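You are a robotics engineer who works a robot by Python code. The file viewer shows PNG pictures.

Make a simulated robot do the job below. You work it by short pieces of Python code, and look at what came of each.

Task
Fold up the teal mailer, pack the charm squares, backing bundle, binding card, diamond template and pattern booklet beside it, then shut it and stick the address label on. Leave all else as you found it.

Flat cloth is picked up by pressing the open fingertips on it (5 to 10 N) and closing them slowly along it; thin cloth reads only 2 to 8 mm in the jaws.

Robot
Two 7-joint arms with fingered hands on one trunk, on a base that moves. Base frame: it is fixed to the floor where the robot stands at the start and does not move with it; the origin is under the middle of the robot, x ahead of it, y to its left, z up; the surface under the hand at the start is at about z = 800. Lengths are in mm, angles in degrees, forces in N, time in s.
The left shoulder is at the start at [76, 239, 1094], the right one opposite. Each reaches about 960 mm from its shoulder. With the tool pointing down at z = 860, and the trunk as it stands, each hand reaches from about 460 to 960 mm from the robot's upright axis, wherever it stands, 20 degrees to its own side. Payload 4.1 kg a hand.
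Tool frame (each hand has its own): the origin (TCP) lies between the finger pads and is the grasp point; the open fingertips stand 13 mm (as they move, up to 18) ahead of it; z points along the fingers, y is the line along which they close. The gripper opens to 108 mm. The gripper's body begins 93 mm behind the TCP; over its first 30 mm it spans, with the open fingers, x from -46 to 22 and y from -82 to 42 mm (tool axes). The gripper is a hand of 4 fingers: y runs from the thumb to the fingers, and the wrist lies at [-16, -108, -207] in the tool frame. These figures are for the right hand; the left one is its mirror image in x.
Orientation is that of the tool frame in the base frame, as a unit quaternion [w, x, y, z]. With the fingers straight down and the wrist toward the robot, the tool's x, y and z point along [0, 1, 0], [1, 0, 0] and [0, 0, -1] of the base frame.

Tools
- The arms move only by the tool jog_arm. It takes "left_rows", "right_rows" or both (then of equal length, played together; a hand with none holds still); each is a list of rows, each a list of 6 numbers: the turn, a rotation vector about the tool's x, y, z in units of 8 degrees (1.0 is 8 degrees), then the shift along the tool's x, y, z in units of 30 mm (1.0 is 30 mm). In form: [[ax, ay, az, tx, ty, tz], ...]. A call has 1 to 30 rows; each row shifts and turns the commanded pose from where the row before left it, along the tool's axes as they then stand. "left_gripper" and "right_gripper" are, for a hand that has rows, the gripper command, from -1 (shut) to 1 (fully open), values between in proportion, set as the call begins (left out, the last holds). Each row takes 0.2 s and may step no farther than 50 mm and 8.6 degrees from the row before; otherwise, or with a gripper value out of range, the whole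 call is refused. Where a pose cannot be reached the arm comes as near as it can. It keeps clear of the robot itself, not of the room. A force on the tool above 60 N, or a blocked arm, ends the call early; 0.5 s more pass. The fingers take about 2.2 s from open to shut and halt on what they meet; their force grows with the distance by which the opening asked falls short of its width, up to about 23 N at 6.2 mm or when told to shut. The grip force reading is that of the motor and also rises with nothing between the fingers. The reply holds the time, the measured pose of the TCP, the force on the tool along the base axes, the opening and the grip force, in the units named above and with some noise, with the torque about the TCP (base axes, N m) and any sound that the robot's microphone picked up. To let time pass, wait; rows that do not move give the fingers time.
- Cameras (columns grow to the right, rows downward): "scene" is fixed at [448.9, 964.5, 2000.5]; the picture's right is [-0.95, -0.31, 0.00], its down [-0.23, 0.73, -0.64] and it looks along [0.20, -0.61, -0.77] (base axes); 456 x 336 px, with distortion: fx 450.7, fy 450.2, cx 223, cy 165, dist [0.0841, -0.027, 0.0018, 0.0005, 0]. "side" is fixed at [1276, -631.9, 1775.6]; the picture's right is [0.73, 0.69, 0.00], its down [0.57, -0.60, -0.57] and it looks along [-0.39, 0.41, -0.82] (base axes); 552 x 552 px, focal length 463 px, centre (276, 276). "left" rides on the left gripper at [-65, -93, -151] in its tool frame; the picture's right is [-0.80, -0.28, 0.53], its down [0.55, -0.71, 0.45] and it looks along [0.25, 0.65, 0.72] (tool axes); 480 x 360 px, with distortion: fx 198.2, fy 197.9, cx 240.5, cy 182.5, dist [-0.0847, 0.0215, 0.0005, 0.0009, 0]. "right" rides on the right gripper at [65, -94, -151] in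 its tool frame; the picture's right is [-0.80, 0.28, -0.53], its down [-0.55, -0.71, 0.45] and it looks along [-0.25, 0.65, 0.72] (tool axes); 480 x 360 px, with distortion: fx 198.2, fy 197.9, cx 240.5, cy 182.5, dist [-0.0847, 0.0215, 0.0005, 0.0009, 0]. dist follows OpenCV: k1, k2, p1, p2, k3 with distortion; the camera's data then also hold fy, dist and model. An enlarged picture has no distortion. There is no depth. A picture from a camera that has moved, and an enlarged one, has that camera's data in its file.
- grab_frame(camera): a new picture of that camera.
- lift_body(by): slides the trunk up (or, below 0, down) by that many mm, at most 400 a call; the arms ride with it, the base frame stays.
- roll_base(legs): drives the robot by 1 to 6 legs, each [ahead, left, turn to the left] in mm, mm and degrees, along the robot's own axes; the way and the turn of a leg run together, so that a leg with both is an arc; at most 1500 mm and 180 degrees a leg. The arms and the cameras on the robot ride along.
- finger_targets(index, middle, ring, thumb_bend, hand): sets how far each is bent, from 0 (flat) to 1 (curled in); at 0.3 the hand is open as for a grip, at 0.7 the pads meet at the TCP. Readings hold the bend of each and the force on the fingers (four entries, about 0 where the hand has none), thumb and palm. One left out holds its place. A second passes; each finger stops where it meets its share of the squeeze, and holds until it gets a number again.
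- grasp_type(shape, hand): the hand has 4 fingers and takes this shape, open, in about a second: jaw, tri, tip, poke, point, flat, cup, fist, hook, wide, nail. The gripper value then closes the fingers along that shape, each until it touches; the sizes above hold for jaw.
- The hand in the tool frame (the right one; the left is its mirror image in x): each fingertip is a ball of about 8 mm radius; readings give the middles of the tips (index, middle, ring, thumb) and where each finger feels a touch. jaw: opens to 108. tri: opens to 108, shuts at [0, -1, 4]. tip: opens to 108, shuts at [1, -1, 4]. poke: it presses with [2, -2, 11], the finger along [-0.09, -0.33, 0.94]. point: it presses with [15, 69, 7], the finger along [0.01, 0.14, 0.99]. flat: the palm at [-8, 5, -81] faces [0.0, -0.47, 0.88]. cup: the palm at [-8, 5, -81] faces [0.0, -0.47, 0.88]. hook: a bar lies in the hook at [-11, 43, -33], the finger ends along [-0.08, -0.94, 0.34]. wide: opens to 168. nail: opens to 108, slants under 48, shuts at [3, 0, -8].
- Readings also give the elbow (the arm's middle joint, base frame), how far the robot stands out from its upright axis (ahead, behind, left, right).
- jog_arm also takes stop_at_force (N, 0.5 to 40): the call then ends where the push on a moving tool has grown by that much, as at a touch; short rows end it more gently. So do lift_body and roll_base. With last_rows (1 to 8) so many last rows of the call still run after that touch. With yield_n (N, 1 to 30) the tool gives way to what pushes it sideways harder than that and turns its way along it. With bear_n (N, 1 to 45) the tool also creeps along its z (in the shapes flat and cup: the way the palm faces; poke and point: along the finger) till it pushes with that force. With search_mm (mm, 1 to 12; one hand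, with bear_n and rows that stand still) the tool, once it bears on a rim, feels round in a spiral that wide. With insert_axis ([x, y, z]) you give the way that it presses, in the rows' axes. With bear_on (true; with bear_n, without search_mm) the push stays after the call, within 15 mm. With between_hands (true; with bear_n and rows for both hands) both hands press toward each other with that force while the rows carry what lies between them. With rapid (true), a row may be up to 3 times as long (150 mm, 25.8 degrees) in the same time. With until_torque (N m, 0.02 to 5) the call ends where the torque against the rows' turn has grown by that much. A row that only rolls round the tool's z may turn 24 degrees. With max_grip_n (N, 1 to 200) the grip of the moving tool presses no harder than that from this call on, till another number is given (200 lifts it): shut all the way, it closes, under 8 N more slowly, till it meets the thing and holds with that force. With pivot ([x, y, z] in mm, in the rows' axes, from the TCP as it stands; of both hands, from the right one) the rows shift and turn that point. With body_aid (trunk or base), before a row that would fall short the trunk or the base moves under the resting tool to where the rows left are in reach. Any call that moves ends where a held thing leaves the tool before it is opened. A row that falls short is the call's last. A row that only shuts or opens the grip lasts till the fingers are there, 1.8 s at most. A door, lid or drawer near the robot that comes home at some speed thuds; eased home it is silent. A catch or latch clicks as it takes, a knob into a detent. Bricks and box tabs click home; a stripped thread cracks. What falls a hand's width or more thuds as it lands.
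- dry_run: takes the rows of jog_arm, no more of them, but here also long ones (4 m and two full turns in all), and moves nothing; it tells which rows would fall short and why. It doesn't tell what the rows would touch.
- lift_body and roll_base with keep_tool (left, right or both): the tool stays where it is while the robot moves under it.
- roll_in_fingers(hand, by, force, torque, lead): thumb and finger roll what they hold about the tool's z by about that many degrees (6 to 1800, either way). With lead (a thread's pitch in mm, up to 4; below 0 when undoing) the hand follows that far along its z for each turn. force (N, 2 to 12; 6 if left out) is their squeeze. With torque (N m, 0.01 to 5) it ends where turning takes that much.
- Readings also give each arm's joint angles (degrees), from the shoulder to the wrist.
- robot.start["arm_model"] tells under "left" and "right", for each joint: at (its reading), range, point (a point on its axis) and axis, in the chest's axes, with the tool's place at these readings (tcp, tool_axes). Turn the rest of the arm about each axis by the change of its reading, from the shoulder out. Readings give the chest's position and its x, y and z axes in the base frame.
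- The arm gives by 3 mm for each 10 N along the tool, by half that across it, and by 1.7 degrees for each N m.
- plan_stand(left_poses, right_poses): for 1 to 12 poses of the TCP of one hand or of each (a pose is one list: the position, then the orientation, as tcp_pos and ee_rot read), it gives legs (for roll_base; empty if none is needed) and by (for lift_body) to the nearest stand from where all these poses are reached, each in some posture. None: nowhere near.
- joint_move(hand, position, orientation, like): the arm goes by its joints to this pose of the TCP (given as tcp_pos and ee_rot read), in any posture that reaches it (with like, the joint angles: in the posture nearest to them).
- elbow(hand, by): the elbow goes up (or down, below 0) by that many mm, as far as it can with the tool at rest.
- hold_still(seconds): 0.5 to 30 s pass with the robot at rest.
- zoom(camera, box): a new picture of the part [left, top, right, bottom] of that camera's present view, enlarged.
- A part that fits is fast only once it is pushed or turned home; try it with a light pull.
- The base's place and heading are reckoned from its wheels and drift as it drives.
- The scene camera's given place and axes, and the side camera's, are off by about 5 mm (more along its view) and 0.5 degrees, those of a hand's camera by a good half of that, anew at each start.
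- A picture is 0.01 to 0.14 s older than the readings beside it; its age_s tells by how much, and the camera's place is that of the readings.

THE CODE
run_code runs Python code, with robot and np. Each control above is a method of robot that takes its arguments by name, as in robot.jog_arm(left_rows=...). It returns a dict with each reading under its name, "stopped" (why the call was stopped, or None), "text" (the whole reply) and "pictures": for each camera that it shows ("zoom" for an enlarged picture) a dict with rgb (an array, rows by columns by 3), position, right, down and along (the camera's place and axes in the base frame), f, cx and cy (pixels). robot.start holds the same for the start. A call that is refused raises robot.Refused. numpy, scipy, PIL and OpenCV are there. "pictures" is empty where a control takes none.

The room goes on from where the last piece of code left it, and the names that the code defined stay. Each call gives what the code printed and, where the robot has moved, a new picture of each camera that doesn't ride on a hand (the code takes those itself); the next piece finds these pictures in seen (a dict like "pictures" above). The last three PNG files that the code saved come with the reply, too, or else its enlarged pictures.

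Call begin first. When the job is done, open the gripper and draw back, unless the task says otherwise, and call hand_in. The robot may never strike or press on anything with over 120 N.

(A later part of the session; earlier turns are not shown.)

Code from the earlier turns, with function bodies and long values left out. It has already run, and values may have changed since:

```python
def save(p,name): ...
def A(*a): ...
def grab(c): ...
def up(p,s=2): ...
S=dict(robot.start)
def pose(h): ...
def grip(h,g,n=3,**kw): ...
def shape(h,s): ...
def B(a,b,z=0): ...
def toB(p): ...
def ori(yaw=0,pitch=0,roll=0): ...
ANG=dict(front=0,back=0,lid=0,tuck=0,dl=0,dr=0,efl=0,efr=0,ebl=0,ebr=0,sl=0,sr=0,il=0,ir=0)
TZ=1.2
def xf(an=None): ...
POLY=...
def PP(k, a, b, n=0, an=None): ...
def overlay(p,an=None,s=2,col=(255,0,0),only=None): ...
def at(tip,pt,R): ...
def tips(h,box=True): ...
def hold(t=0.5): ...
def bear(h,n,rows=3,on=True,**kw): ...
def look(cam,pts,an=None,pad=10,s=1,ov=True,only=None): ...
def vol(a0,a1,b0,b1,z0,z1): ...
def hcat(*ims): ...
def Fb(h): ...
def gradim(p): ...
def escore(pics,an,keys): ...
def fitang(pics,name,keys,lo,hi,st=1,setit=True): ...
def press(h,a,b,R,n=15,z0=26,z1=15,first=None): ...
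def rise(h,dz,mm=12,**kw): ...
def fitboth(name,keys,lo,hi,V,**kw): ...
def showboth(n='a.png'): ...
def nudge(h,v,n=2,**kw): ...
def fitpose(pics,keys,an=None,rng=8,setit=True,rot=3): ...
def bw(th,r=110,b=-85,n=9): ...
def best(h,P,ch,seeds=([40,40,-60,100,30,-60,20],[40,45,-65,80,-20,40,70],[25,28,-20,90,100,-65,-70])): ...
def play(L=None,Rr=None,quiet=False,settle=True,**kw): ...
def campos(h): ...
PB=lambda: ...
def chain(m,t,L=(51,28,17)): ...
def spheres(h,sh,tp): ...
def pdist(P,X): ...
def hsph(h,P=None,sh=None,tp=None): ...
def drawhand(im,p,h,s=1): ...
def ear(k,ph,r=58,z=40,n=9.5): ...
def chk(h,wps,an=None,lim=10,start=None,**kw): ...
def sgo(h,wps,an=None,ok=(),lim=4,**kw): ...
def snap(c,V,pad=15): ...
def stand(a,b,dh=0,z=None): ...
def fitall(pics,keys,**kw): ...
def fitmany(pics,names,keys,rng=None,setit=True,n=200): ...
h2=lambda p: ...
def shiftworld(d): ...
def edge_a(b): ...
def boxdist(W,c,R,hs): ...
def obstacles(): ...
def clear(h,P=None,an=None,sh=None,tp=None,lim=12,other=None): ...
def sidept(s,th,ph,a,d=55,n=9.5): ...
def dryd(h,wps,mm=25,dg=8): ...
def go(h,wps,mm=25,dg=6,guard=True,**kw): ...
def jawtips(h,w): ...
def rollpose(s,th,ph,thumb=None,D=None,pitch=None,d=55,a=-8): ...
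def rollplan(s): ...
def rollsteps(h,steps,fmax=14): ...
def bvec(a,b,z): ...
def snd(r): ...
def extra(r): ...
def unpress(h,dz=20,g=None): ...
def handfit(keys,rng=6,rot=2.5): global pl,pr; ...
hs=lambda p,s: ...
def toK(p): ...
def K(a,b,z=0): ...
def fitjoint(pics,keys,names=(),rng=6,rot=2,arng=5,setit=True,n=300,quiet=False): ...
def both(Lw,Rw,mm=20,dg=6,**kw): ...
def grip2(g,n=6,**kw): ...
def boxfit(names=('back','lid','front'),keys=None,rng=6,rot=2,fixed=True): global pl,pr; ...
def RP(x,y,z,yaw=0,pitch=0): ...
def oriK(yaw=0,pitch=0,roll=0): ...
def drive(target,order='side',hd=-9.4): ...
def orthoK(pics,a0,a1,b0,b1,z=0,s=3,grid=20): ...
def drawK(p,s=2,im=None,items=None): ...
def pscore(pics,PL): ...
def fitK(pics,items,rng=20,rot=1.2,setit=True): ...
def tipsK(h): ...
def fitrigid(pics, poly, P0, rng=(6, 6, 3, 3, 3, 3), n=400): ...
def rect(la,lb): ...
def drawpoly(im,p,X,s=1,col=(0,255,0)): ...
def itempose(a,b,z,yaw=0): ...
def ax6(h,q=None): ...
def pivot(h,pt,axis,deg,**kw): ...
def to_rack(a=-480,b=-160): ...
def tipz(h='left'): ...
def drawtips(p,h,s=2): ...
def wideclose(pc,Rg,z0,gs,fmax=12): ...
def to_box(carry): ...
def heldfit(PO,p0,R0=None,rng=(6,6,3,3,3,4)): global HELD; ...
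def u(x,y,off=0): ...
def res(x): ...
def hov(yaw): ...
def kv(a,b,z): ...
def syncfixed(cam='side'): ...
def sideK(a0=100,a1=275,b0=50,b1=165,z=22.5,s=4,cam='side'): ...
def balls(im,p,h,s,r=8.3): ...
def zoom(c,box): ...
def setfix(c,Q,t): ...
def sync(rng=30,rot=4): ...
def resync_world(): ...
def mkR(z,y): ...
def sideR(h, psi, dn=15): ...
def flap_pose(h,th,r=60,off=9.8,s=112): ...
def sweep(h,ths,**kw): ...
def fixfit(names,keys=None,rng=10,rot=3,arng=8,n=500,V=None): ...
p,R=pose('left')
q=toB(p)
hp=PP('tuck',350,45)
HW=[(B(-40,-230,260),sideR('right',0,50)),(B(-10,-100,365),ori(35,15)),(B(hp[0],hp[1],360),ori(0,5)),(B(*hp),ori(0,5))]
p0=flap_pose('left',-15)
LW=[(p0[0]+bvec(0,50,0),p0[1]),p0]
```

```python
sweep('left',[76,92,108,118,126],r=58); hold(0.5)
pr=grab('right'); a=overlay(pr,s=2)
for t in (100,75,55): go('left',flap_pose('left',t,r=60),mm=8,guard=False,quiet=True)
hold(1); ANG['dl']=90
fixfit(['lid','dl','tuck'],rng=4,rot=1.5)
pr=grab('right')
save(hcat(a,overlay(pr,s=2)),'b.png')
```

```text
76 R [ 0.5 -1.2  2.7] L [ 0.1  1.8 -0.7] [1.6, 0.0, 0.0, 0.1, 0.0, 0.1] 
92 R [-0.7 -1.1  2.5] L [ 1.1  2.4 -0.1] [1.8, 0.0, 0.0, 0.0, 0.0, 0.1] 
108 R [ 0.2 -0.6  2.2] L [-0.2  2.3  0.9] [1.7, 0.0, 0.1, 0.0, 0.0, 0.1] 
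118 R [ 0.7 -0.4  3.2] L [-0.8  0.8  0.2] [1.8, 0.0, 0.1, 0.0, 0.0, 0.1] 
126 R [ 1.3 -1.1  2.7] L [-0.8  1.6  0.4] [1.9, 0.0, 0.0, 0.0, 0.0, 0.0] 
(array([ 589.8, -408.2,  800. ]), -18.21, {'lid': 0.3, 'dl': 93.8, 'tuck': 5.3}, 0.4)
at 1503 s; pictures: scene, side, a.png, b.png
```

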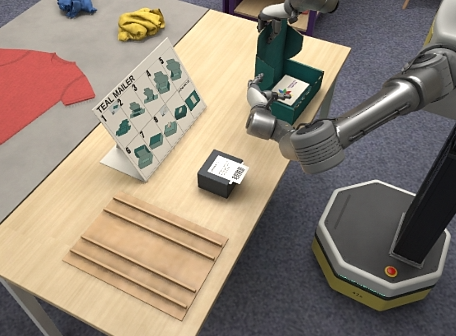

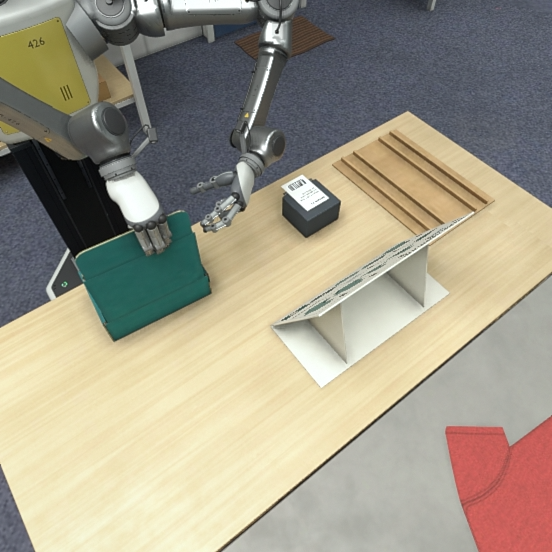

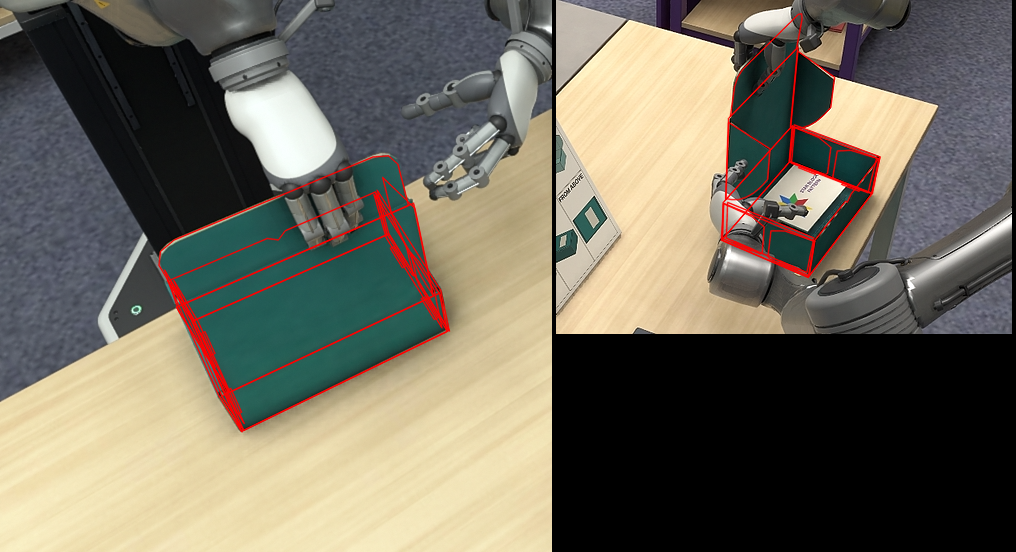

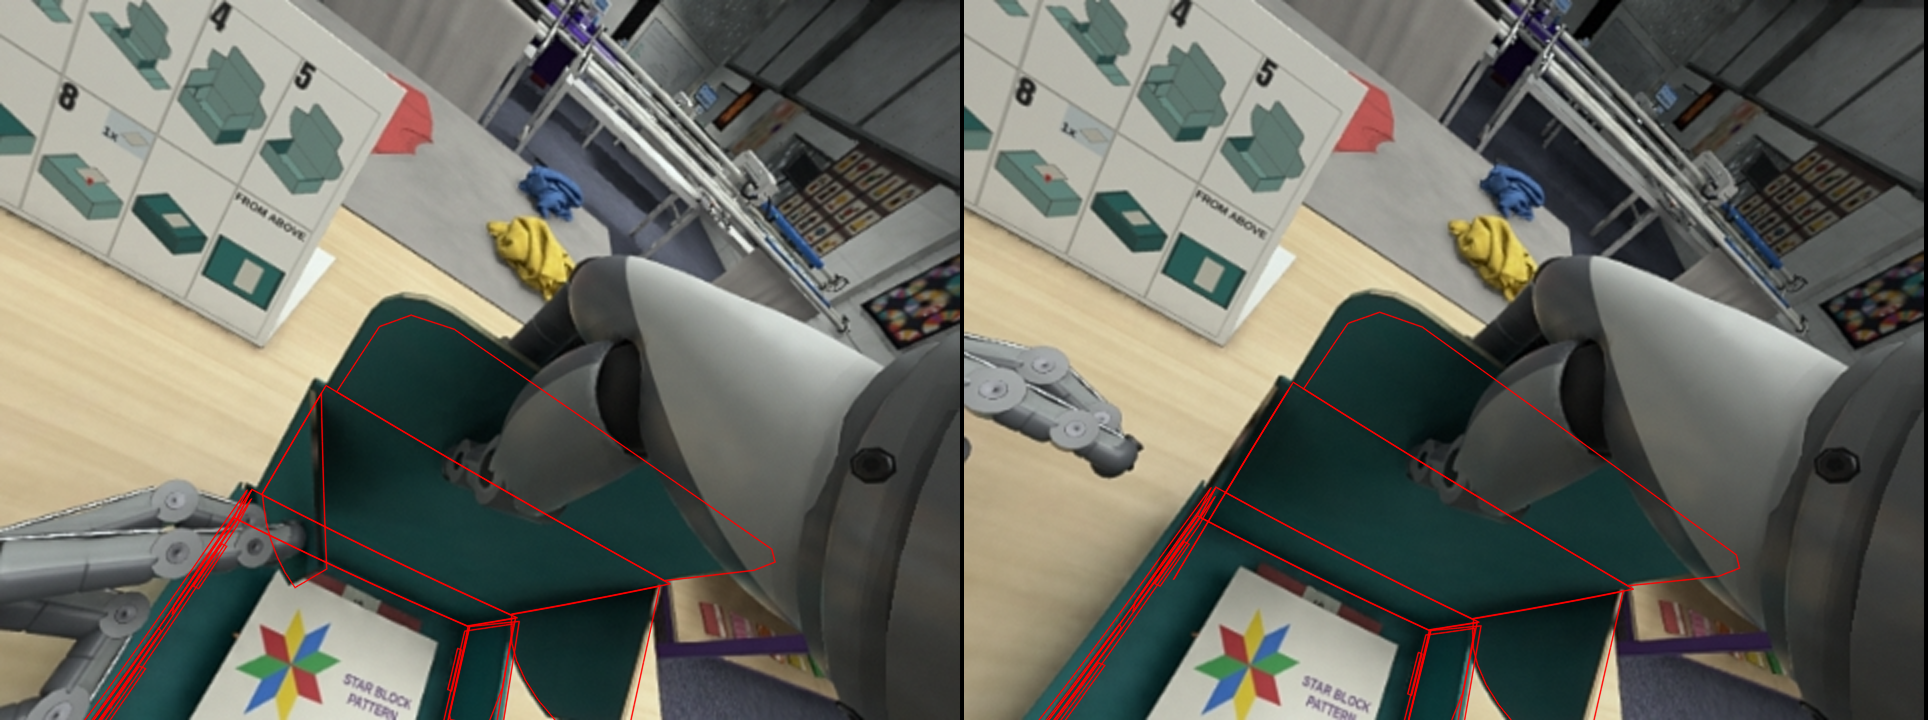

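```python
z=snap('right',[B(*PP('dl',a,b)) for a,b in POLY['dl']]+[B(-80,125,83)],pad=12); save(up(z,1.5),'b.png')
nudge('right',[0,0,1.5],2); grip('right',0.6,8); ANG.update(dl=91)
go('left',(B(-90,200,215),sideR('left',-35,20)),mm=15,dg=6,quiet=True)
shape('left','poke')
fixfit(['lid','tuck'],rng=4,rot=1.5,n=200)
print(S['left_fingertips'],S['right_fingertips'])
def tuck_pose(th,phi=None,r=61,off=9.8,b=-35,pitch=None,h='right'):
    an={'tuck':th}; 
    if phi is not None: an['lid']=phi
    Tp=np.array(S[h+'_fingertips']); tip=(Tp[0]+Tp[1])/2
    return at(tip,B(*PP('tuck',331.5+r,b,-off,an)),ori(0,0.33*max(th,0) if pitch is None else pitch))
Rs=mkR([1,0,-0.12],[0,-1,0]); tipL=A(S['left_fingertips'][0])
sp=PP('lid',167.5+146,5,10,{'lid':5}); print(sp)
SW=[at(tipL,B(-70,20,sp[2]),Rs),at(tipL,B(*sp),Rs)]
print(chk('left',SW,an={'lid':4}),dryd('left',SW))
for t in (-12,0,30,50,65,75,85,105): 
    P=tuck_pose(t,5); print(t,toB(P[0]),clear('right',P,{'tuck':t,'lid':5},other=hsph('left',SW[-1])),clear('left',SW[-1],{'tuck':t,'lid':5}))
```

```text
(array([ 590.7, -404. ,  800. ]), -20.32, {'lid': 0.8, 'tuck': 3.8}, 0.36)
[[-1.4, 6.2, 4.2], [10.1, -3.4, -45.0], [27.2, -7.7, -57.2], [-7.0, 0.2, -40.4]] [[9.0, 50.9, 3.9], [-10.5, 51.0, 4.4], [-27.5, 51.4, 0.4], [-5.4, -50.3, 3.1]]
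[ 69.4   5.  229.4]
{'HAND th2-th3': 18.0, 'lid:idx3': 3.0, 'HAND ring2-th3': 12.0} every row is in reach
-12 [ 46.6 -34.3 310.8] ['tuck:mid2 -0', 'HAND th3-palm 18'] ['lid:idx3 1', 'tuck:idx3 11']
0 [ 33.9 -34.2 313.5] ['tuck:idx3 1', 'HAND th3-palm 18'] ['lid:idx3 1', 'tuck:idx3 11']
30 [  2.4 -34.3 299.7] ['tuck:mid3 1', 'HAND th3-palm 15'] ['lid:idx3 1', 'tuck:idx3 11']
50 [-14.5 -34.2 281.9] ['tuck:mid3 0', 'HAND idx3-ring1 11'] ['lid:idx3 1', 'tuck:ring1 3']
65 [-23.5 -34.3 265. ] ['tuck:mid3 0', 'HAND idx3-ring1 -3'] ['lid:idx3 1', 'tuck:ring1 -10']
75 [-27.3 -34.3 252.5] ['tuck:mid3 0', 'HAND idx3-ring1 -9'] ['lid:idx3 1', 'tuck:ring3 -6']
85 [-29.2 -34.2 239.4] ['tuck:mid3 0', 'HAND idx3-ring1 -11'] ['lid:idx3 1', 'tuck:mid1 -11']
105 [-26.9 -34.2 212.7] ['tuck:mid3 0', 'HAND idx2-ring1 -14'] ['lid:idx3 1', 'tuck:idx1 -11']
at 1513 s; pictures: scene, side, b.png, a.png
```

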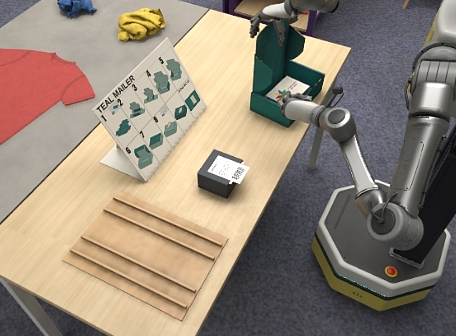

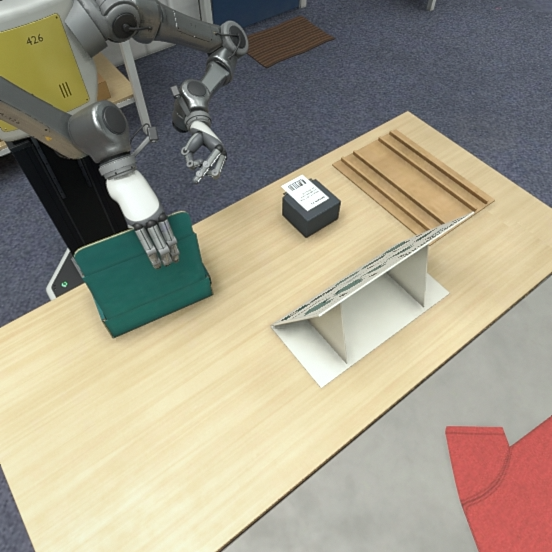

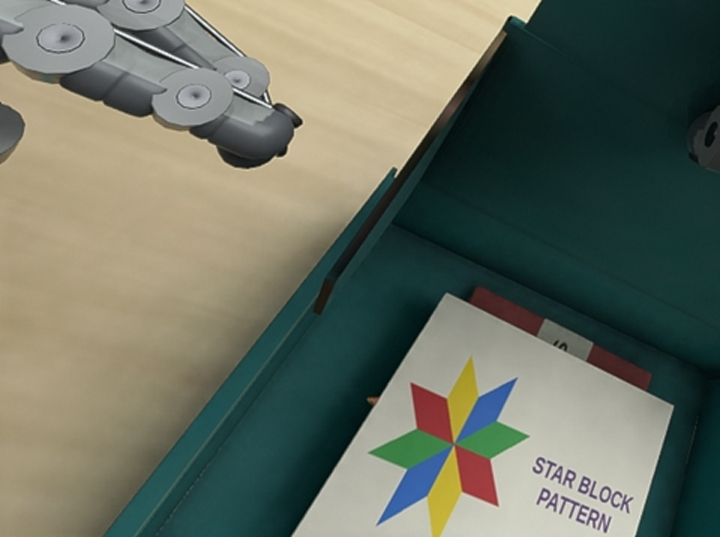

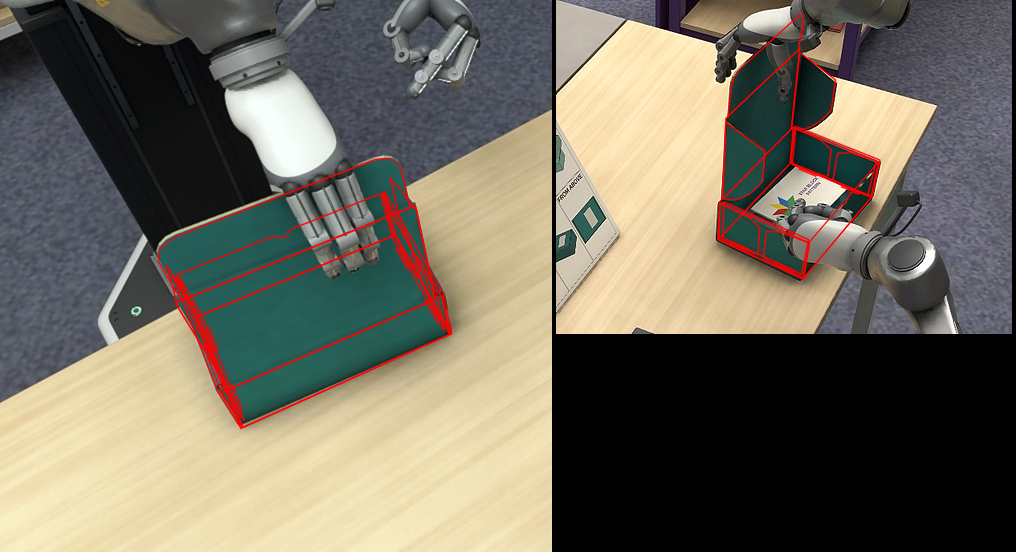

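```python
p,R=pose('right'); q=toB(p)
sgo('right',(B(q[0],q[1]-30,385),ori(20,15)) if False else [(B(q[0],q[1],350),R),(B(q[0],-15,375),ori(25,15))],ok=('tuck:th','tuck:idx','tuck:mid','tuck:ring'),mm=18,quiet=True)
shape('right','poke'); hold(0.5)
fixfit(['lid','tuck'],rng=5,rot=2,n=300)
tipL=A(S['left_fingertips'][0]); tipR=A(S['right_fingertips'][0]); print(tipL,tipR)
def tuck_pose(th,phi=None,r=61,off=9.8,b=-15,pitch=None,yaw=25):
    an={'tuck':th}
    if phi is not None: an['lid']=phi
    return at(tipR,B(*PP('tuck',331.5+r,b,-off,an)),ori(yaw,12+0.2*max(th,0) if pitch is None else pitch))
c,s_=np.cos(np.radians(20)),np.sin(np.radians(20))
Rs=mkR([c,-s_,-0.05],[s_,c,0])
sp=PP('lid',167.5+146,15,10,{'lid':5}); print(sp)
SW=[at(tipL,B(-80,60,sp[2]),Rs),at(tipL,B(-20,20,sp[2]),Rs),at(tipL,B(*sp),Rs)]
print(chk('left',SW,an={'lid':4}),dryd('left',SW))
for t in (-12,0,30,50,65,75,85,105): 
    P=tuck_pose(t,5); print(t,toB(P[0]),clear('right',P,{'tuck':t,'lid':5},other=hsph('left',SW[-1])),clear('left',SW[-1],{'tuck':t,'lid':5}))
print(dryd('right',[tuck_pose(t,5) for t in range(-15,110,15)]))
```

```text
(array([ 589.2, -400. ,  800. ]), -22.03, {'lid': 2.0, 'tuck': -1.9}, 0.37)
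[-2.   0.   3.8] [2.  1.8 2.8]
[ 69.4  15.  229.4]
{'lid:idx3': 3.0} every row is in reach
-12 [ 96.2 -17.8 309. ] ['tuck:idx3 1'] ['lid:idx3 1', 'tuck:idx3 11']
0 [ 83.6 -17.8 311.7] ['tuck:idx3 1'] ['lid:idx3 1', 'tuck:idx3 11']
30 [ 51.8 -17.9 306.5] ['tuck:idx3 1'] ['lid:idx3 1', 'tuck:idx3 11']
50 [ 33.9 -18.  294.3] ['tuck:idx3 1'] ['lid:idx3 1', 'tuck:idx3 11']
65 [ 23.7 -18.  281.5] ['tuck:idx3 1'] ['lid:idx3 1', 'tuck:idx3 11']
75 [ 19.  -18.  271.8] ['tuck:idx3 1', 'HAND idx3-th2 20'] ['lid:idx3 1', 'tuck:palm 7']
85 [ 15.9 -18.1 261.3] ['tuck:idx3 1', 'HAND idx3-th2 10'] ['lid:idx3 1', 'tuck:palm -5']
105 [ 15.5 -18.1 239.6] ['tuck:idx3 1', 'HAND idx3-th2 -5'] ['lid:idx3 1', 'tuck:idx1 -10']
every row is in reach
at 1519 s; pictures: scene, side, a.png
```

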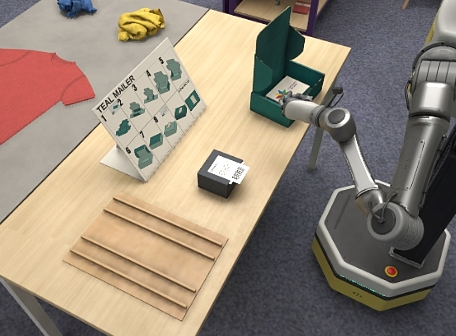

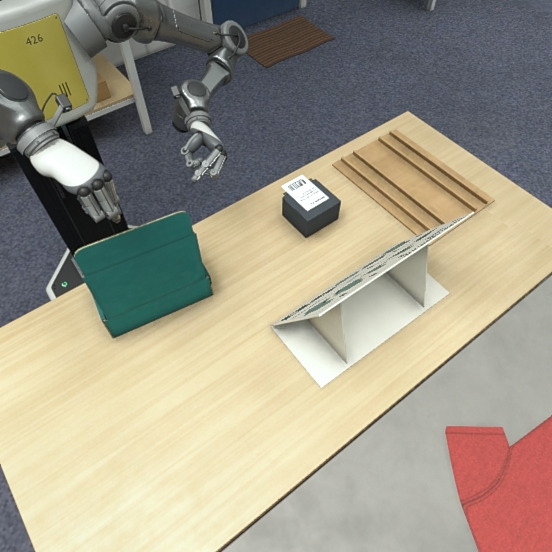

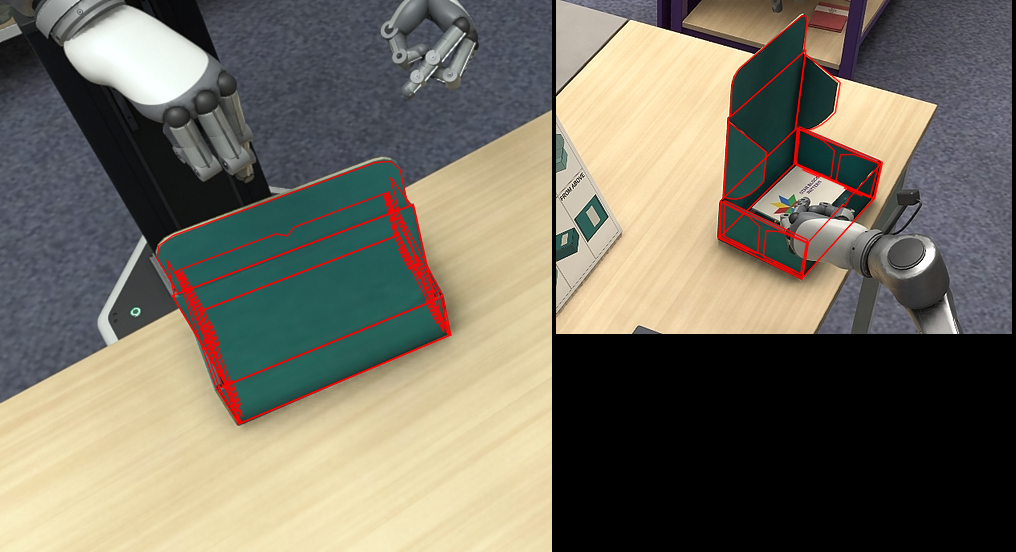

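```python
P0=tuck_pose(-14,2)
sgo('right',[(P0[0]+A(0,0,45),P0[1]),P0],ok=('tuck:idx',),mm=15,quiet=True)
sgo('left',SW,an={'lid':2},ok=('lid:idx',),mm=18,quiet=True)
for t,ph in ((0,4),(12,5),(24,5),(36,5),(48,5),(58,5),(68,5)):
    r=go('right',tuck_pose(t,ph),mm=5,dg=3,guard=False,quiet=True)
    print(t,'R',Fb('right'),'L',Fb('left'),S['right_finger forces'][0],S['left_finger forces'][0],r['stopped'] or '')
    if r['stopped'] or np.linalg.norm(Fb('right'))>9: break
ANG.update(tuck=66,lid=5)
fixfit(['lid','tuck','back'],rng=8,rot=3)
```

```text
Traceback (most recent call last):
  File "code175", line 2, in <module>
    sgo('right',[(P0[0]+A(0,0,45),P0[1]),P0],ok=('tuck:idx',),mm=15,quiet=True)
    ~~~^^^^^^^^^^^^^^^^^^^^^^^^^^^^^^^^^^^^^^^^^^^^^^^^^^^^^^^^^^^^^^^^^^^^^^^^
  File "code43", line 11, in sgo
    if bad: raise RuntimeError('clearance '+str(w))
            ^^^^^^^^^^^^^^^^^^^^^^^^^^^^^^^^^^^^^^^
RuntimeError: clearance {'tuck:th2': -3.0}
at 1519 s; pictures: none, as the robot has not moved
```

```python
def tuck_pose(th,phi=None,r=62,off=9.8,b=-15,pitch=None,yaw=25):
    an={'tuck':th}
    if phi is not None: an['lid']=phi
    return at(tipR,B(*PP('tuck',331.5+r,b,-off,an)),ori(yaw,np.interp(th,[0,100],[2,32]) if pitch is None else pitch))
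P0=tuck_pose(-11,2)
print(chk('right',[(P0[0]+A(0,0,45),P0[1]),P0]),[clear('right',tuck_pose(t,5),{'tuck':t,'lid':5}) for t in (0,20,40)])
sgo('right',[(P0[0]+A(0,0,45),P0[1]),P0],ok=('tuck:idx',),mm=15,quiet=True)
sgo('left',SW,an={'lid':2},ok=('lid:idx',),mm=18,quiet=True)
for t,ph in ((0,4),(12,5),(24,5),(36,5),(48,5),(58,5),(68,5)):
    r=go('right',tuck_pose(t,ph),mm=5,dg=3,guard=False,quiet=True)
    print(t,'R',Fb('right'),'L',Fb('left'),S['right_finger forces'][0],S['left_finger forces'][0],r['stopped'] or '')
    if r['stopped'] or np.linalg.norm(Fb('right'))>9: break
ANG.update(tuck=66,lid=5)
fixfit(['lid','tuck','back'],rng=8,rot=3)
```

```text
{'tuck:idx3': 10.0, 'tuck:th2': 2.0} [['tuck:idx3 1'], ['tuck:idx3 1'], ['tuck:idx3 1']]
Traceback (most recent call last):
  File "code176", line 7, in <module>
    sgo('right',[(P0[0]+A(0,0,45),P0[1]),P0],ok=('tuck:idx',),mm=15,quiet=True)
    ~~~^^^^^^^^^^^^^^^^^^^^^^^^^^^^^^^^^^^^^^^^^^^^^^^^^^^^^^^^^^^^^^^^^^^^^^^^
  File "code43", line 11, in sgo
    if bad: raise RuntimeError('clearance '+str(w))
            ^^^^^^^^^^^^^^^^^^^^^^^^^^^^^^^^^^^^^^^
RuntimeError: clearance {'tuck:idx3': 10.0, 'tuck:th2': 2.0}
at 1519 s; pictures: none, as the robot has not moved
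```

```python
P0=tuck_pose(-8,2,r=65)
sgo('right',[(P0[0]+A(0,0,45),P0[1]),P0],ok=('tuck:idx',),lim=1,mm=12,quiet=True,stop_at_force=2.5)
sgo('left',SW,an={'lid':2},ok=('lid:idx',),mm=18,quiet=True)
for t,ph in ((0,4),(12,5),(24,5),(36,5),(48,5),(58,5),(68,5)):
    r=go('right',tuck_pose(t,ph),mm=5,dg=3,guard=False,quiet=True)
    print(t,'R',Fb('right'),'L',Fb('left'),S['right_finger forces'][0],S['left_finger forces'][0],r['stopped'] or '')
    if r['stopped'] or np.linalg.norm(Fb('right'))>9: break
ANG.update(tuck=66,lid=5)
fixfit(['lid','tuck','back'],rng=8,rot=3)
```

```text
0 R [-0.2 -0.4 -0.3] L [-0.2  0.2 -0.9] 0.5 0.1 
12 R [ 2.3 -0.6  0.3] L [-2.8 -0.3 -0.1] 2.3 2.5 
24 R [ 3.3 -0.2 -0.2] L [-3.7 -0.6 -1.8] 2.8 3.5 
36 R [ 2.4 -0.3  2.2] L [-3.7 -0.7 -1.8] 3.2 3.3 
48 R [2.2 0.8 2.5] L [-1.2  1.8 -0.8] 3.4 2.6 
58 R [ 2.4 -0.1  4.8] L [-4.4  0.8  0.2] 5.0 3.9 
68 R [ 0.1 -1.9  5.9] L [-3.1  1.3 -0.2] 5.5 3.0 
(array([ 617. , -412.1,  800. ]), -32.99, {'lid': 12.7, 'tuck': 40.8, 'back': 93.4}, 0.42)
at 1540 s; pictures: scene, side, a.png
```

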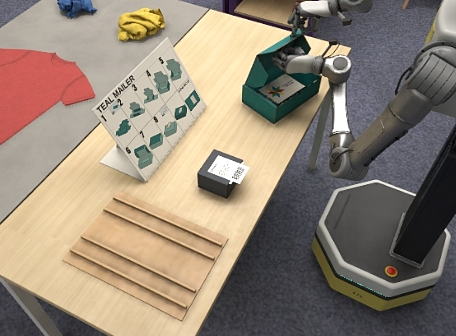

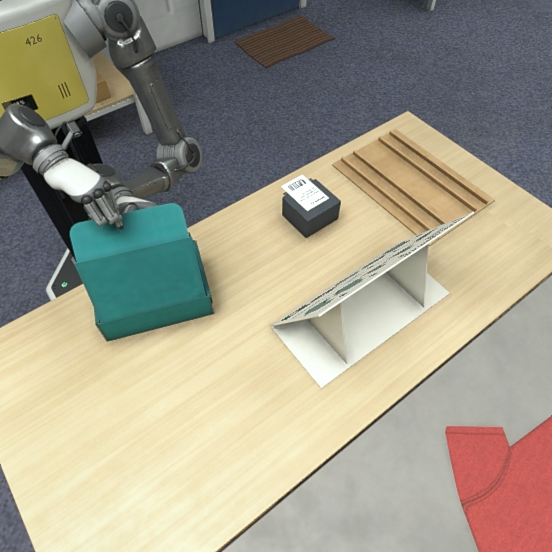

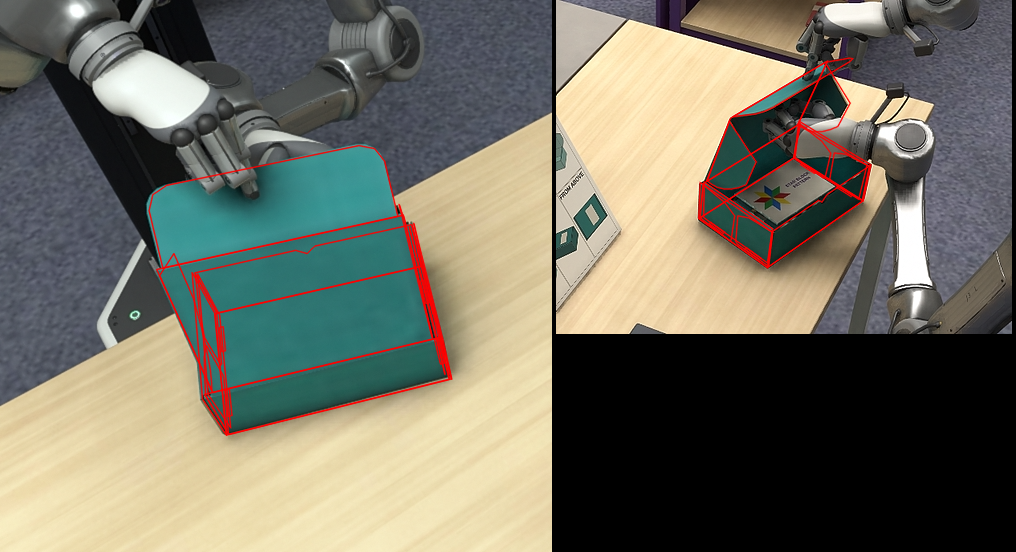

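```python
def inpanel(k,X): T=xf()[k]; return (np.array(X)-T[:3,3])@T[:3,:3]-A(0,0,TZ)
print('R in tuck',inpanel('tuck',tips('right')[0])-A(331.5,0,0),'L in lid',inpanel('lid',tips('left')[0])-A(167.5,0,0))
print(clear('left'),clear('right'),S['left_finger forces'],S['right_finger forces'],Fb('right'),Fb('left'),edge_a(-127),edge_a(127))
pl=grab('left');pr=grab('right'); save(hcat(overlay(pl,s=2),overlay(pr,s=2)),'b.png')
```

```text
R in tuck [ 50.3 -14.5 -10. ] L in lid [159.1  16.4   9.6]
['lid:idx3 0', 'tuck:idx3 1'] ['tuck:idx3 1'] [3.0, 0.0, 0.1, 0.1, 0.0, 0.0] [5.5, 0.1, 0.0, 0.0, 0.0, 0.0] [ 0.5 -1.8  5.9] [-3.3  0.7 -0.2] -115.84394584226412 -210.64788707304993
at 1540 s; pictures: b.png
```

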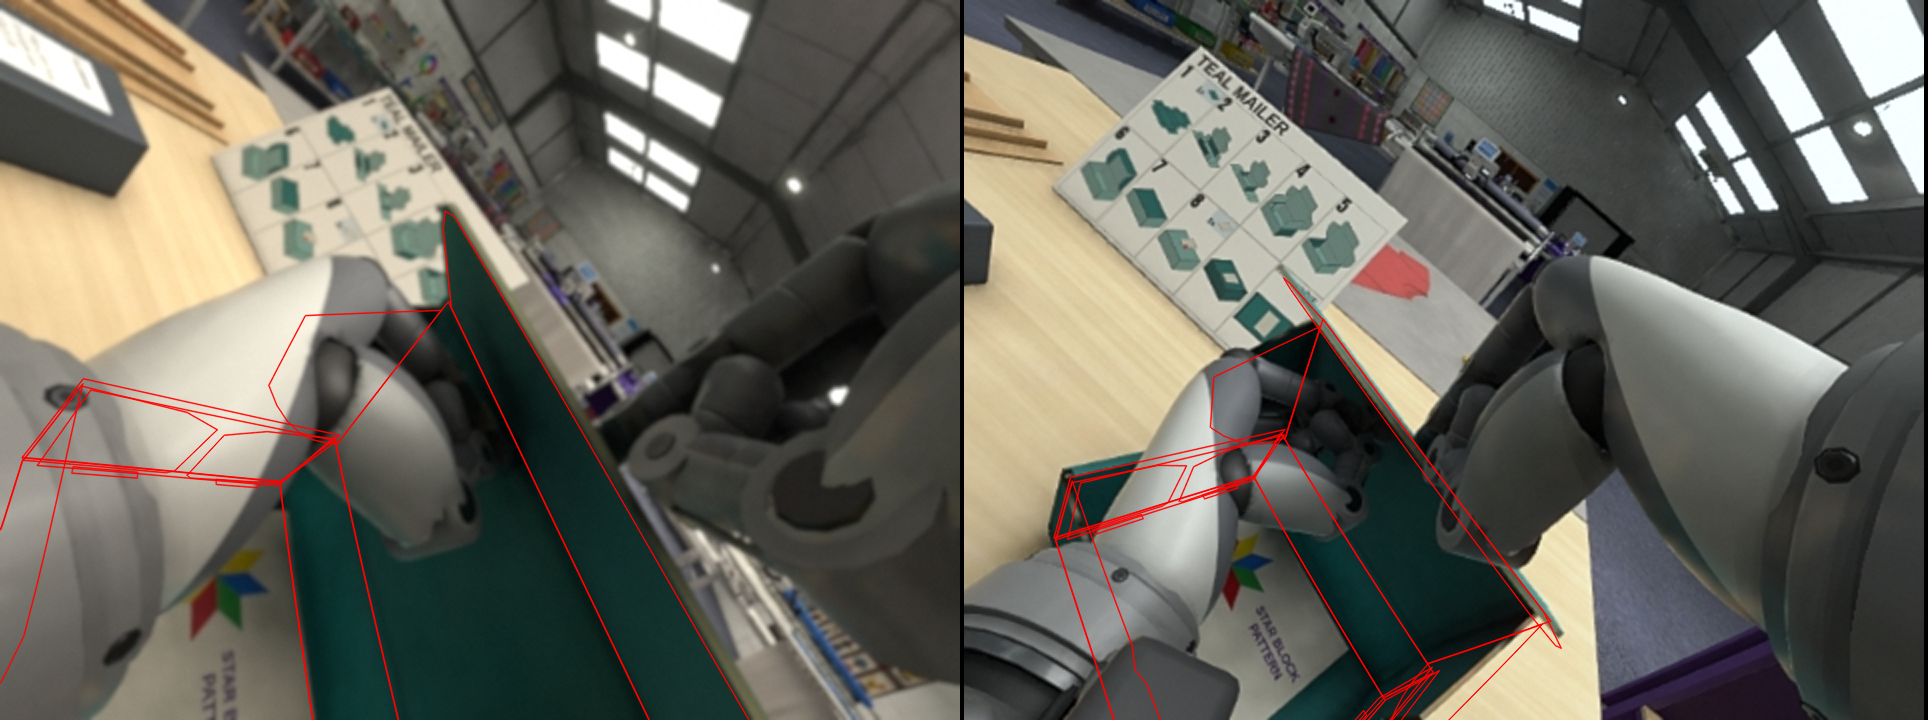

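```python
ANG['lid']+=ANG['back']-90; ANG['back']=90
for t,ph in ((30,13),(15,9),(0,5)):
    go('right',tuck_pose(t,ph,r=52+ (41-t)*0.3,yaw=36),mm=6,dg=3,guard=False,quiet=True); print(t,Fb('right'),S['right_finger forces'][0],S['left_finger forces'][0])
ANG.update(tuck=18,lid=7)
fixfit(['lid','tuck'],rng=6,rot=2.5)
print('R in tuck',inpanel('tuck',tips('right')[0])-A(331.5,0,0),'L in lid',inpanel('lid',tips('left')[0])-A(167.5,0,0))
```

```text
30 [-0.2 -0.5  0.2] 0.8 0.0
15 [ 0.5  0.2 -0.1] 0.2 0.0
0 [ 0.2 -0.6  0.1] 0.0 0.0
(array([ 616.6, -411.9,  800. ]), -32.99, {'lid': 6.7, 'tuck': 17.5}, 0.43)
R in tuck [ 56.6 -13.3 -34.2] L in lid [153.2  23.4  32.9]
at 1546 s; pictures: scene, side, a.png
```

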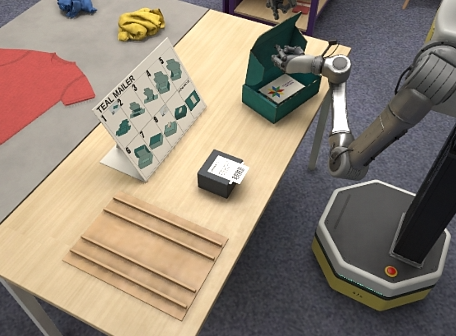

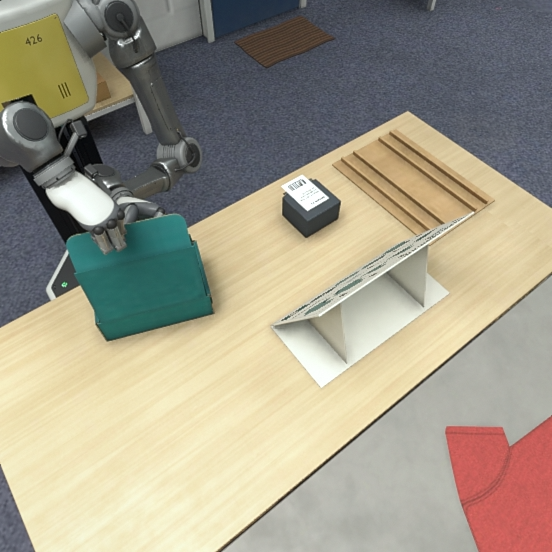

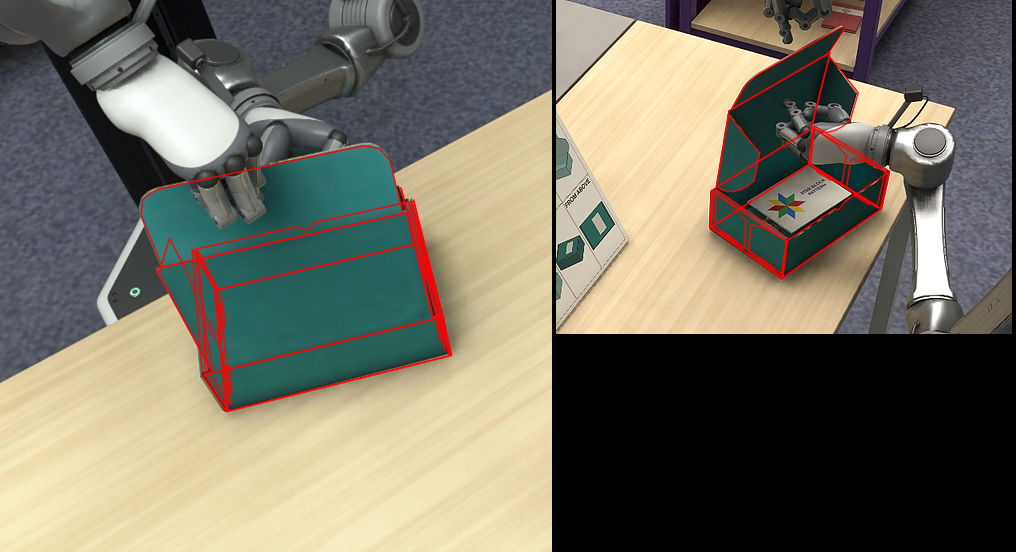

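```python
c,s_=np.cos(np.radians(14)),np.sin(np.radians(14))
Rs=mkR([c,-s_,0.25],[s_,c,0])
tipL=A(S['left_fingertips'][0]); tipR=A(S['right_fingertips'][0])
sp=PP('lid',167.5+156,6,9.8,{'lid':16}); print(sp)
SP=at(tipL,B(*sp),Rs); print(chk('left',[SP]),dryd('left',[SP]))
for t in (20,40,55,65,75,85):
    P=tuck_pose(t,16,b=14,yaw=36,pitch=10+0.25*t); print(t,clear('right',P,{'tuck':t,'lid':16},other=hsph('left',SP)),clear('left',SP,{'tuck':t,'lid':16}))
print(dryd('right',[tuck_pose(t,ph,b=14,yaw=36,pitch=10+0.25*t) for t,ph in ((8,7),(20,16),(50,16),(75,16),(105,16))]))
```

```text
[ 32.1   6.  231.5]
{} left hand would fall short: row 3 (row 3: joint 7 at its end (1 is at the shoulder); short by 4.0 mm and 4.0 degrees; another posture of the arm reaches the last pose; with body_aid the robot looks for a place from which the rows are in reach)
20 ['tuck:idx3 1'] ['lid:idx3 1', 'tuck:idx3 3']
40 ['tuck:idx3 1'] ['lid:idx3 1', 'tuck:idx3 3']
55 ['tuck:idx3 1'] ['lid:idx3 1', 'tuck:idx3 3']
65 ['tuck:idx3 1', 'HAND idx3-th3 23'] ['lid:idx3 1', 'tuck:idx3 2']
75 ['tuck:idx3 1', 'HAND idx3-th3 13'] ['lid:idx3 1', 'tuck:idx3 1']
85 ['tuck:idx3 1', 'HAND idx3-th3 3'] ['lid:idx3 1', 'tuck:th1 -5']
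every row is in reach
at 1546 s; pictures: scene, side
```

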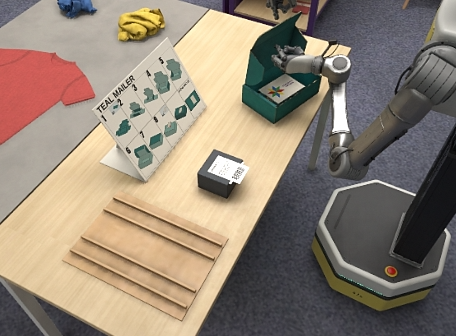

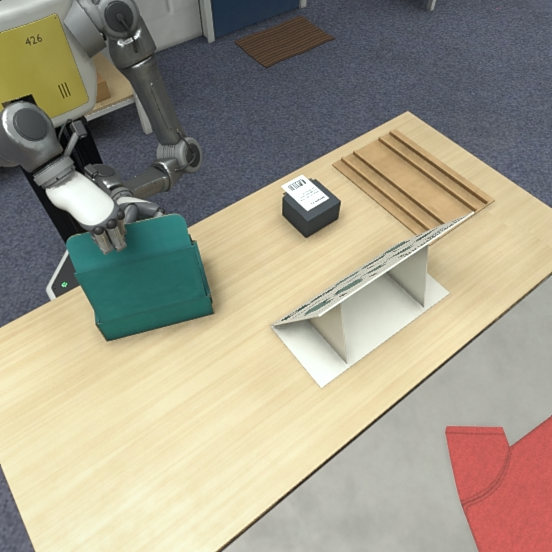

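```python
print(S['left_joint angles'])
for yw,upz,rl in ((14,0.25,0.25),(14,0.25,-0.25),(14,0.12,0),(25,0.2,0),(5,0.2,0),(14,0.15,0.2),(14,0.15,-0.2)):
    c,s_=np.cos(np.radians(yw)),np.sin(np.radians(yw)); R_=mkR([c,-s_,upz],[s_,c,rl]); P_=at(tipL,B(*sp),R_)
    print(yw,upz,rl,dryd('left',[P_,(P_[0]+bvec(-100,20,-25),R_)])[:75],clear('left',P_,{'tuck':75,'lid':16}))
```

```text
[16.8, 10.7, -52.5, 111.2, -60.6, -74.4, 156.1]
14 0.25 0.25 left hand would fall short: row 3, 5, 6, 7, 8 (row 3: joint 7 at its end (1 ['lid:idx3 1', 'tuck:idx2 -1']
14 0.25 -0.25 left hand would fall short: row 5, 6, 7, 8 (row 5: the arm would meet the r ['lid:idx3 1', 'tuck:th1 -3']
14 0.12 0 every row is in reach ['lid:idx3 1', 'tuck:idx1 -1']
25 0.2 0 left hand would fall short: row 7, 8 (row 7: joint 7 at its end (1 is at th ['lid:idx3 1', 'tuck:idx2 1']
5 0.2 0 left hand would fall short: row 5, 6, 7 (row 5: joint 7 at its end (1 is at ['lid:idx3 1', 'tuck:idx2 1']
14 0.15 0.2 left hand would fall short: row 6, 7, 8 (row 6: joint 7 at its end (1 is at ['lid:idx3 1', 'tuck:idx1 -5']
14 0.15 -0.2 every row is in reach ['lid:idx3 1', 'tuck:th1 -6']
at 1546 s; pictures: scene, side
```

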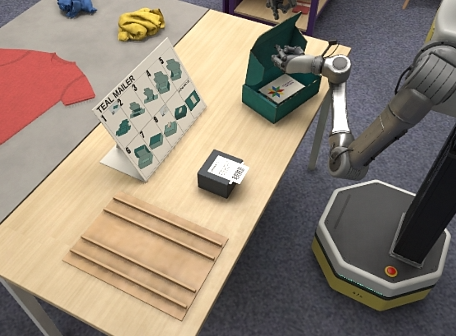

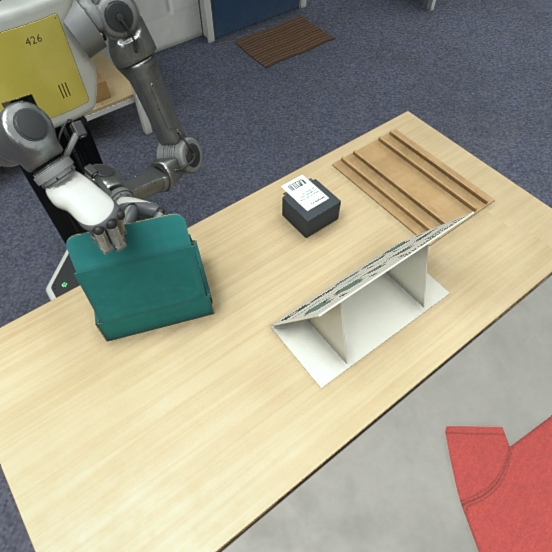

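```python
c,s_=np.cos(np.radians(14)),np.sin(np.radians(14)); Rs=mkR([c,-s_,0.14],[s_,c,-0.05])
sp=PP('lid',167.5+155,6,9.8,{'lid':16}); SP=at(tipL,B(*sp),Rs)
go('left',SP,mm=10,dg=4,quiet=True)
tp=lambda t,ph,**k:tuck_pose(t,ph,b=14,yaw=36,pitch=6+0.25*t,**k)
sgo('right',tp(6,6,r=64),lim=0,mm=10,quiet=True)
for t,ph in ((17,8),(22,12),(28,16),(38,16),(48,16),(56,16),(64,16),(72,16)):
    r=go('right',tp(t,ph,r=63),mm=5,dg=3,guard=False,quiet=True)
    print(t,'R',Fb('right'),'L',Fb('left'),S['right_finger forces'][0],S['left_finger forces'][0],r['stopped'] or '')
    if r['stopped'] or np.linalg.norm(Fb('right'))>8: break
ANG.update(tuck=66,lid=16)
fixfit(['lid','tuck'],rng=8,rot=4)
print('R in tuck',inpanel('tuck',tips('right')[0])-A(331.5,0,0),'L in lid',inpanel('lid',tips('left')[0])-A(167.5,0,0))
```

```text
17 R [ 0.7 -0.6 -0.3] L [-0.6 -0.3 -1. ] 0.3 0.1 
22 R [ 1.3  0.7 -0.3] L [-0.4  0.1 -0.6] 0.4 0.1 
28 R [ 1.  -0.9  2.8] L [-2.7 -1.4 -0.1] 2.6 2.0 
38 R [ 0.6 -1.4  3.7] L [-2.4 -0.6  0.2] 3.2 2.3 
48 R [-0.1 -0.8  4. ] L [-1.3 -0.2 -0.6] 3.2 1.6 
56 R [3.5 1.6 3.1] L [-3.6  0.8 -2. ] 3.5 4.2 
64 R [1.7 1.  2.7] L [-1.9  1.1 -1.5] 3.0 3.1 
72 R [-0.8  0.8  3.9] L [-0.8  0.2 -0.3] 3.7 1.5 
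(array([ 619.7, -416.4,  800. ]), -33.34, {'lid': 21.8, 'tuck': 59.2}, 0.42)
R in tuck [54.7 16.1 -9.1] L in lid [158.3   3.1   5.5]
at 1563 s; pictures: scene, side, a.png
```

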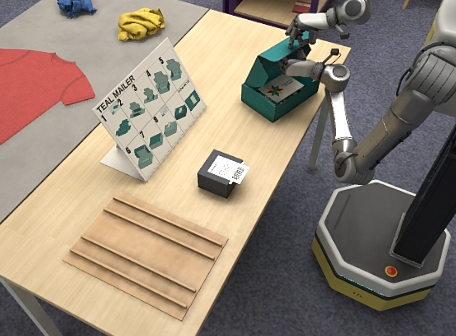

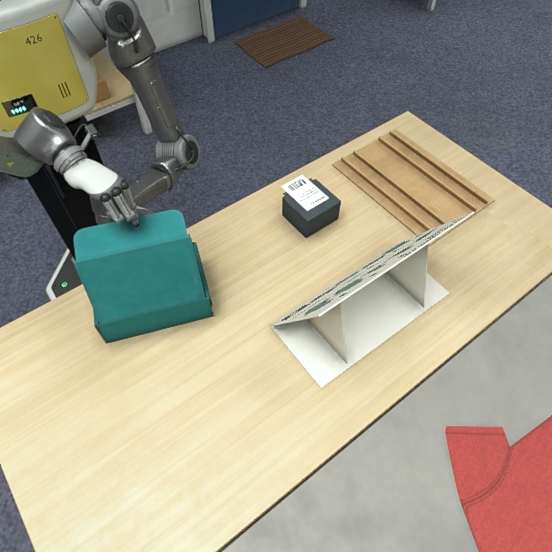

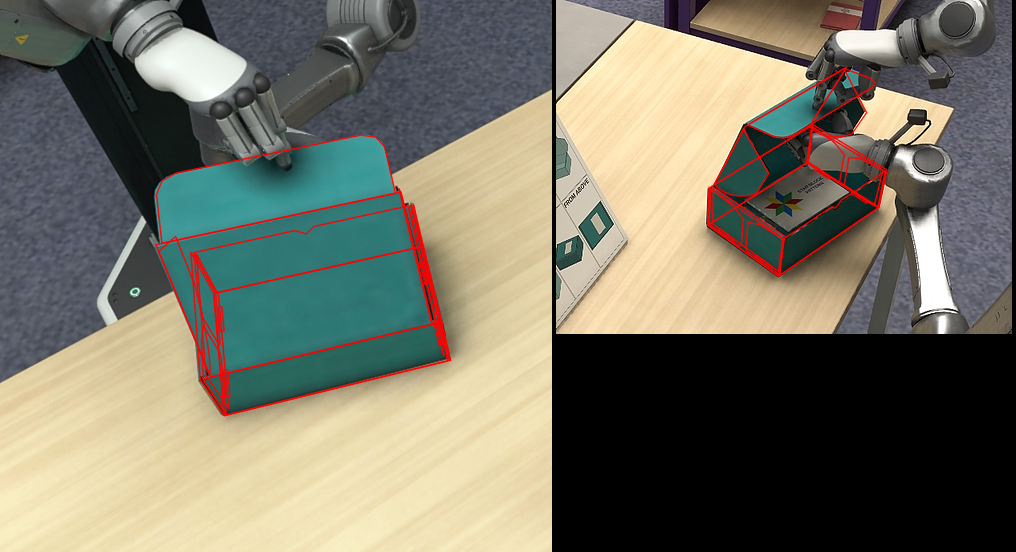

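```python
def step(t,ph,r=55,b=16,off=9.1,mm=3):
    P=at(A(S['right_fingertips'][0])*0+tipR,B(*PP('tuck',331.5+r,b,-off,{'tuck':t,'lid':ph})),pose('right')[1])
    rr=go('right',(P[0]+DOFF,P[1]),mm=mm,dg=3,guard=False,quiet=True)
    print(t,ph,'R',Fb('right'),'L',Fb('left'),S['right_finger forces'][0],S['left_finger forces'][0],rr['stopped'] or '')
P=at(tipR,B(*PP('tuck',331.5+55,16,-9.1)),pose('right')[1]); DOFF=pose('right')[0]-P[0]; print(DOFF)
for t,ph in ((68,21.8),(72,18),(75,14),(77,10)): step(t,ph)
ANG.update(tuck=76,lid=11)
fixfit(['lid','tuck'],rng=8,rot=3)
print('R in tuck',inpanel('tuck',tips('right')[0])-A(331.5,0,0),'L in lid',inpanel('lid',tips('left')[0])-A(167.5,0,0),clear('left'))
```

```text
[-1.9  0.   1. ]
68 21.8 R [ 1.3 -0.9  4.5] L [-2.8 -1.1 -0.6] 4.1 4.1 
72 18 R [0.1 1.1 2.9] L [0.3 0.2 0. ] 2.4 0.5 
75 14 R [-0.1  1.5  3. ] L [-0.  -0.1  0.1] 2.4 0.1 
77 10 R [-1.1 -0.6  2. ] L [ 0.1  0.1 -0.6] 2.1 0.1 
(array([ 620.2, -416.4,  800. ]), -33.42, {'lid': 18.8, 'tuck': 59.2}, 0.42)
R in tuck [ 42.   12.1 -10.1] L in lid [155.7  10.2   7.3] ['lid:idx3 -2', 'tuck:idx3 2']
at 1570 s; pictures: scene, side, a.png
```

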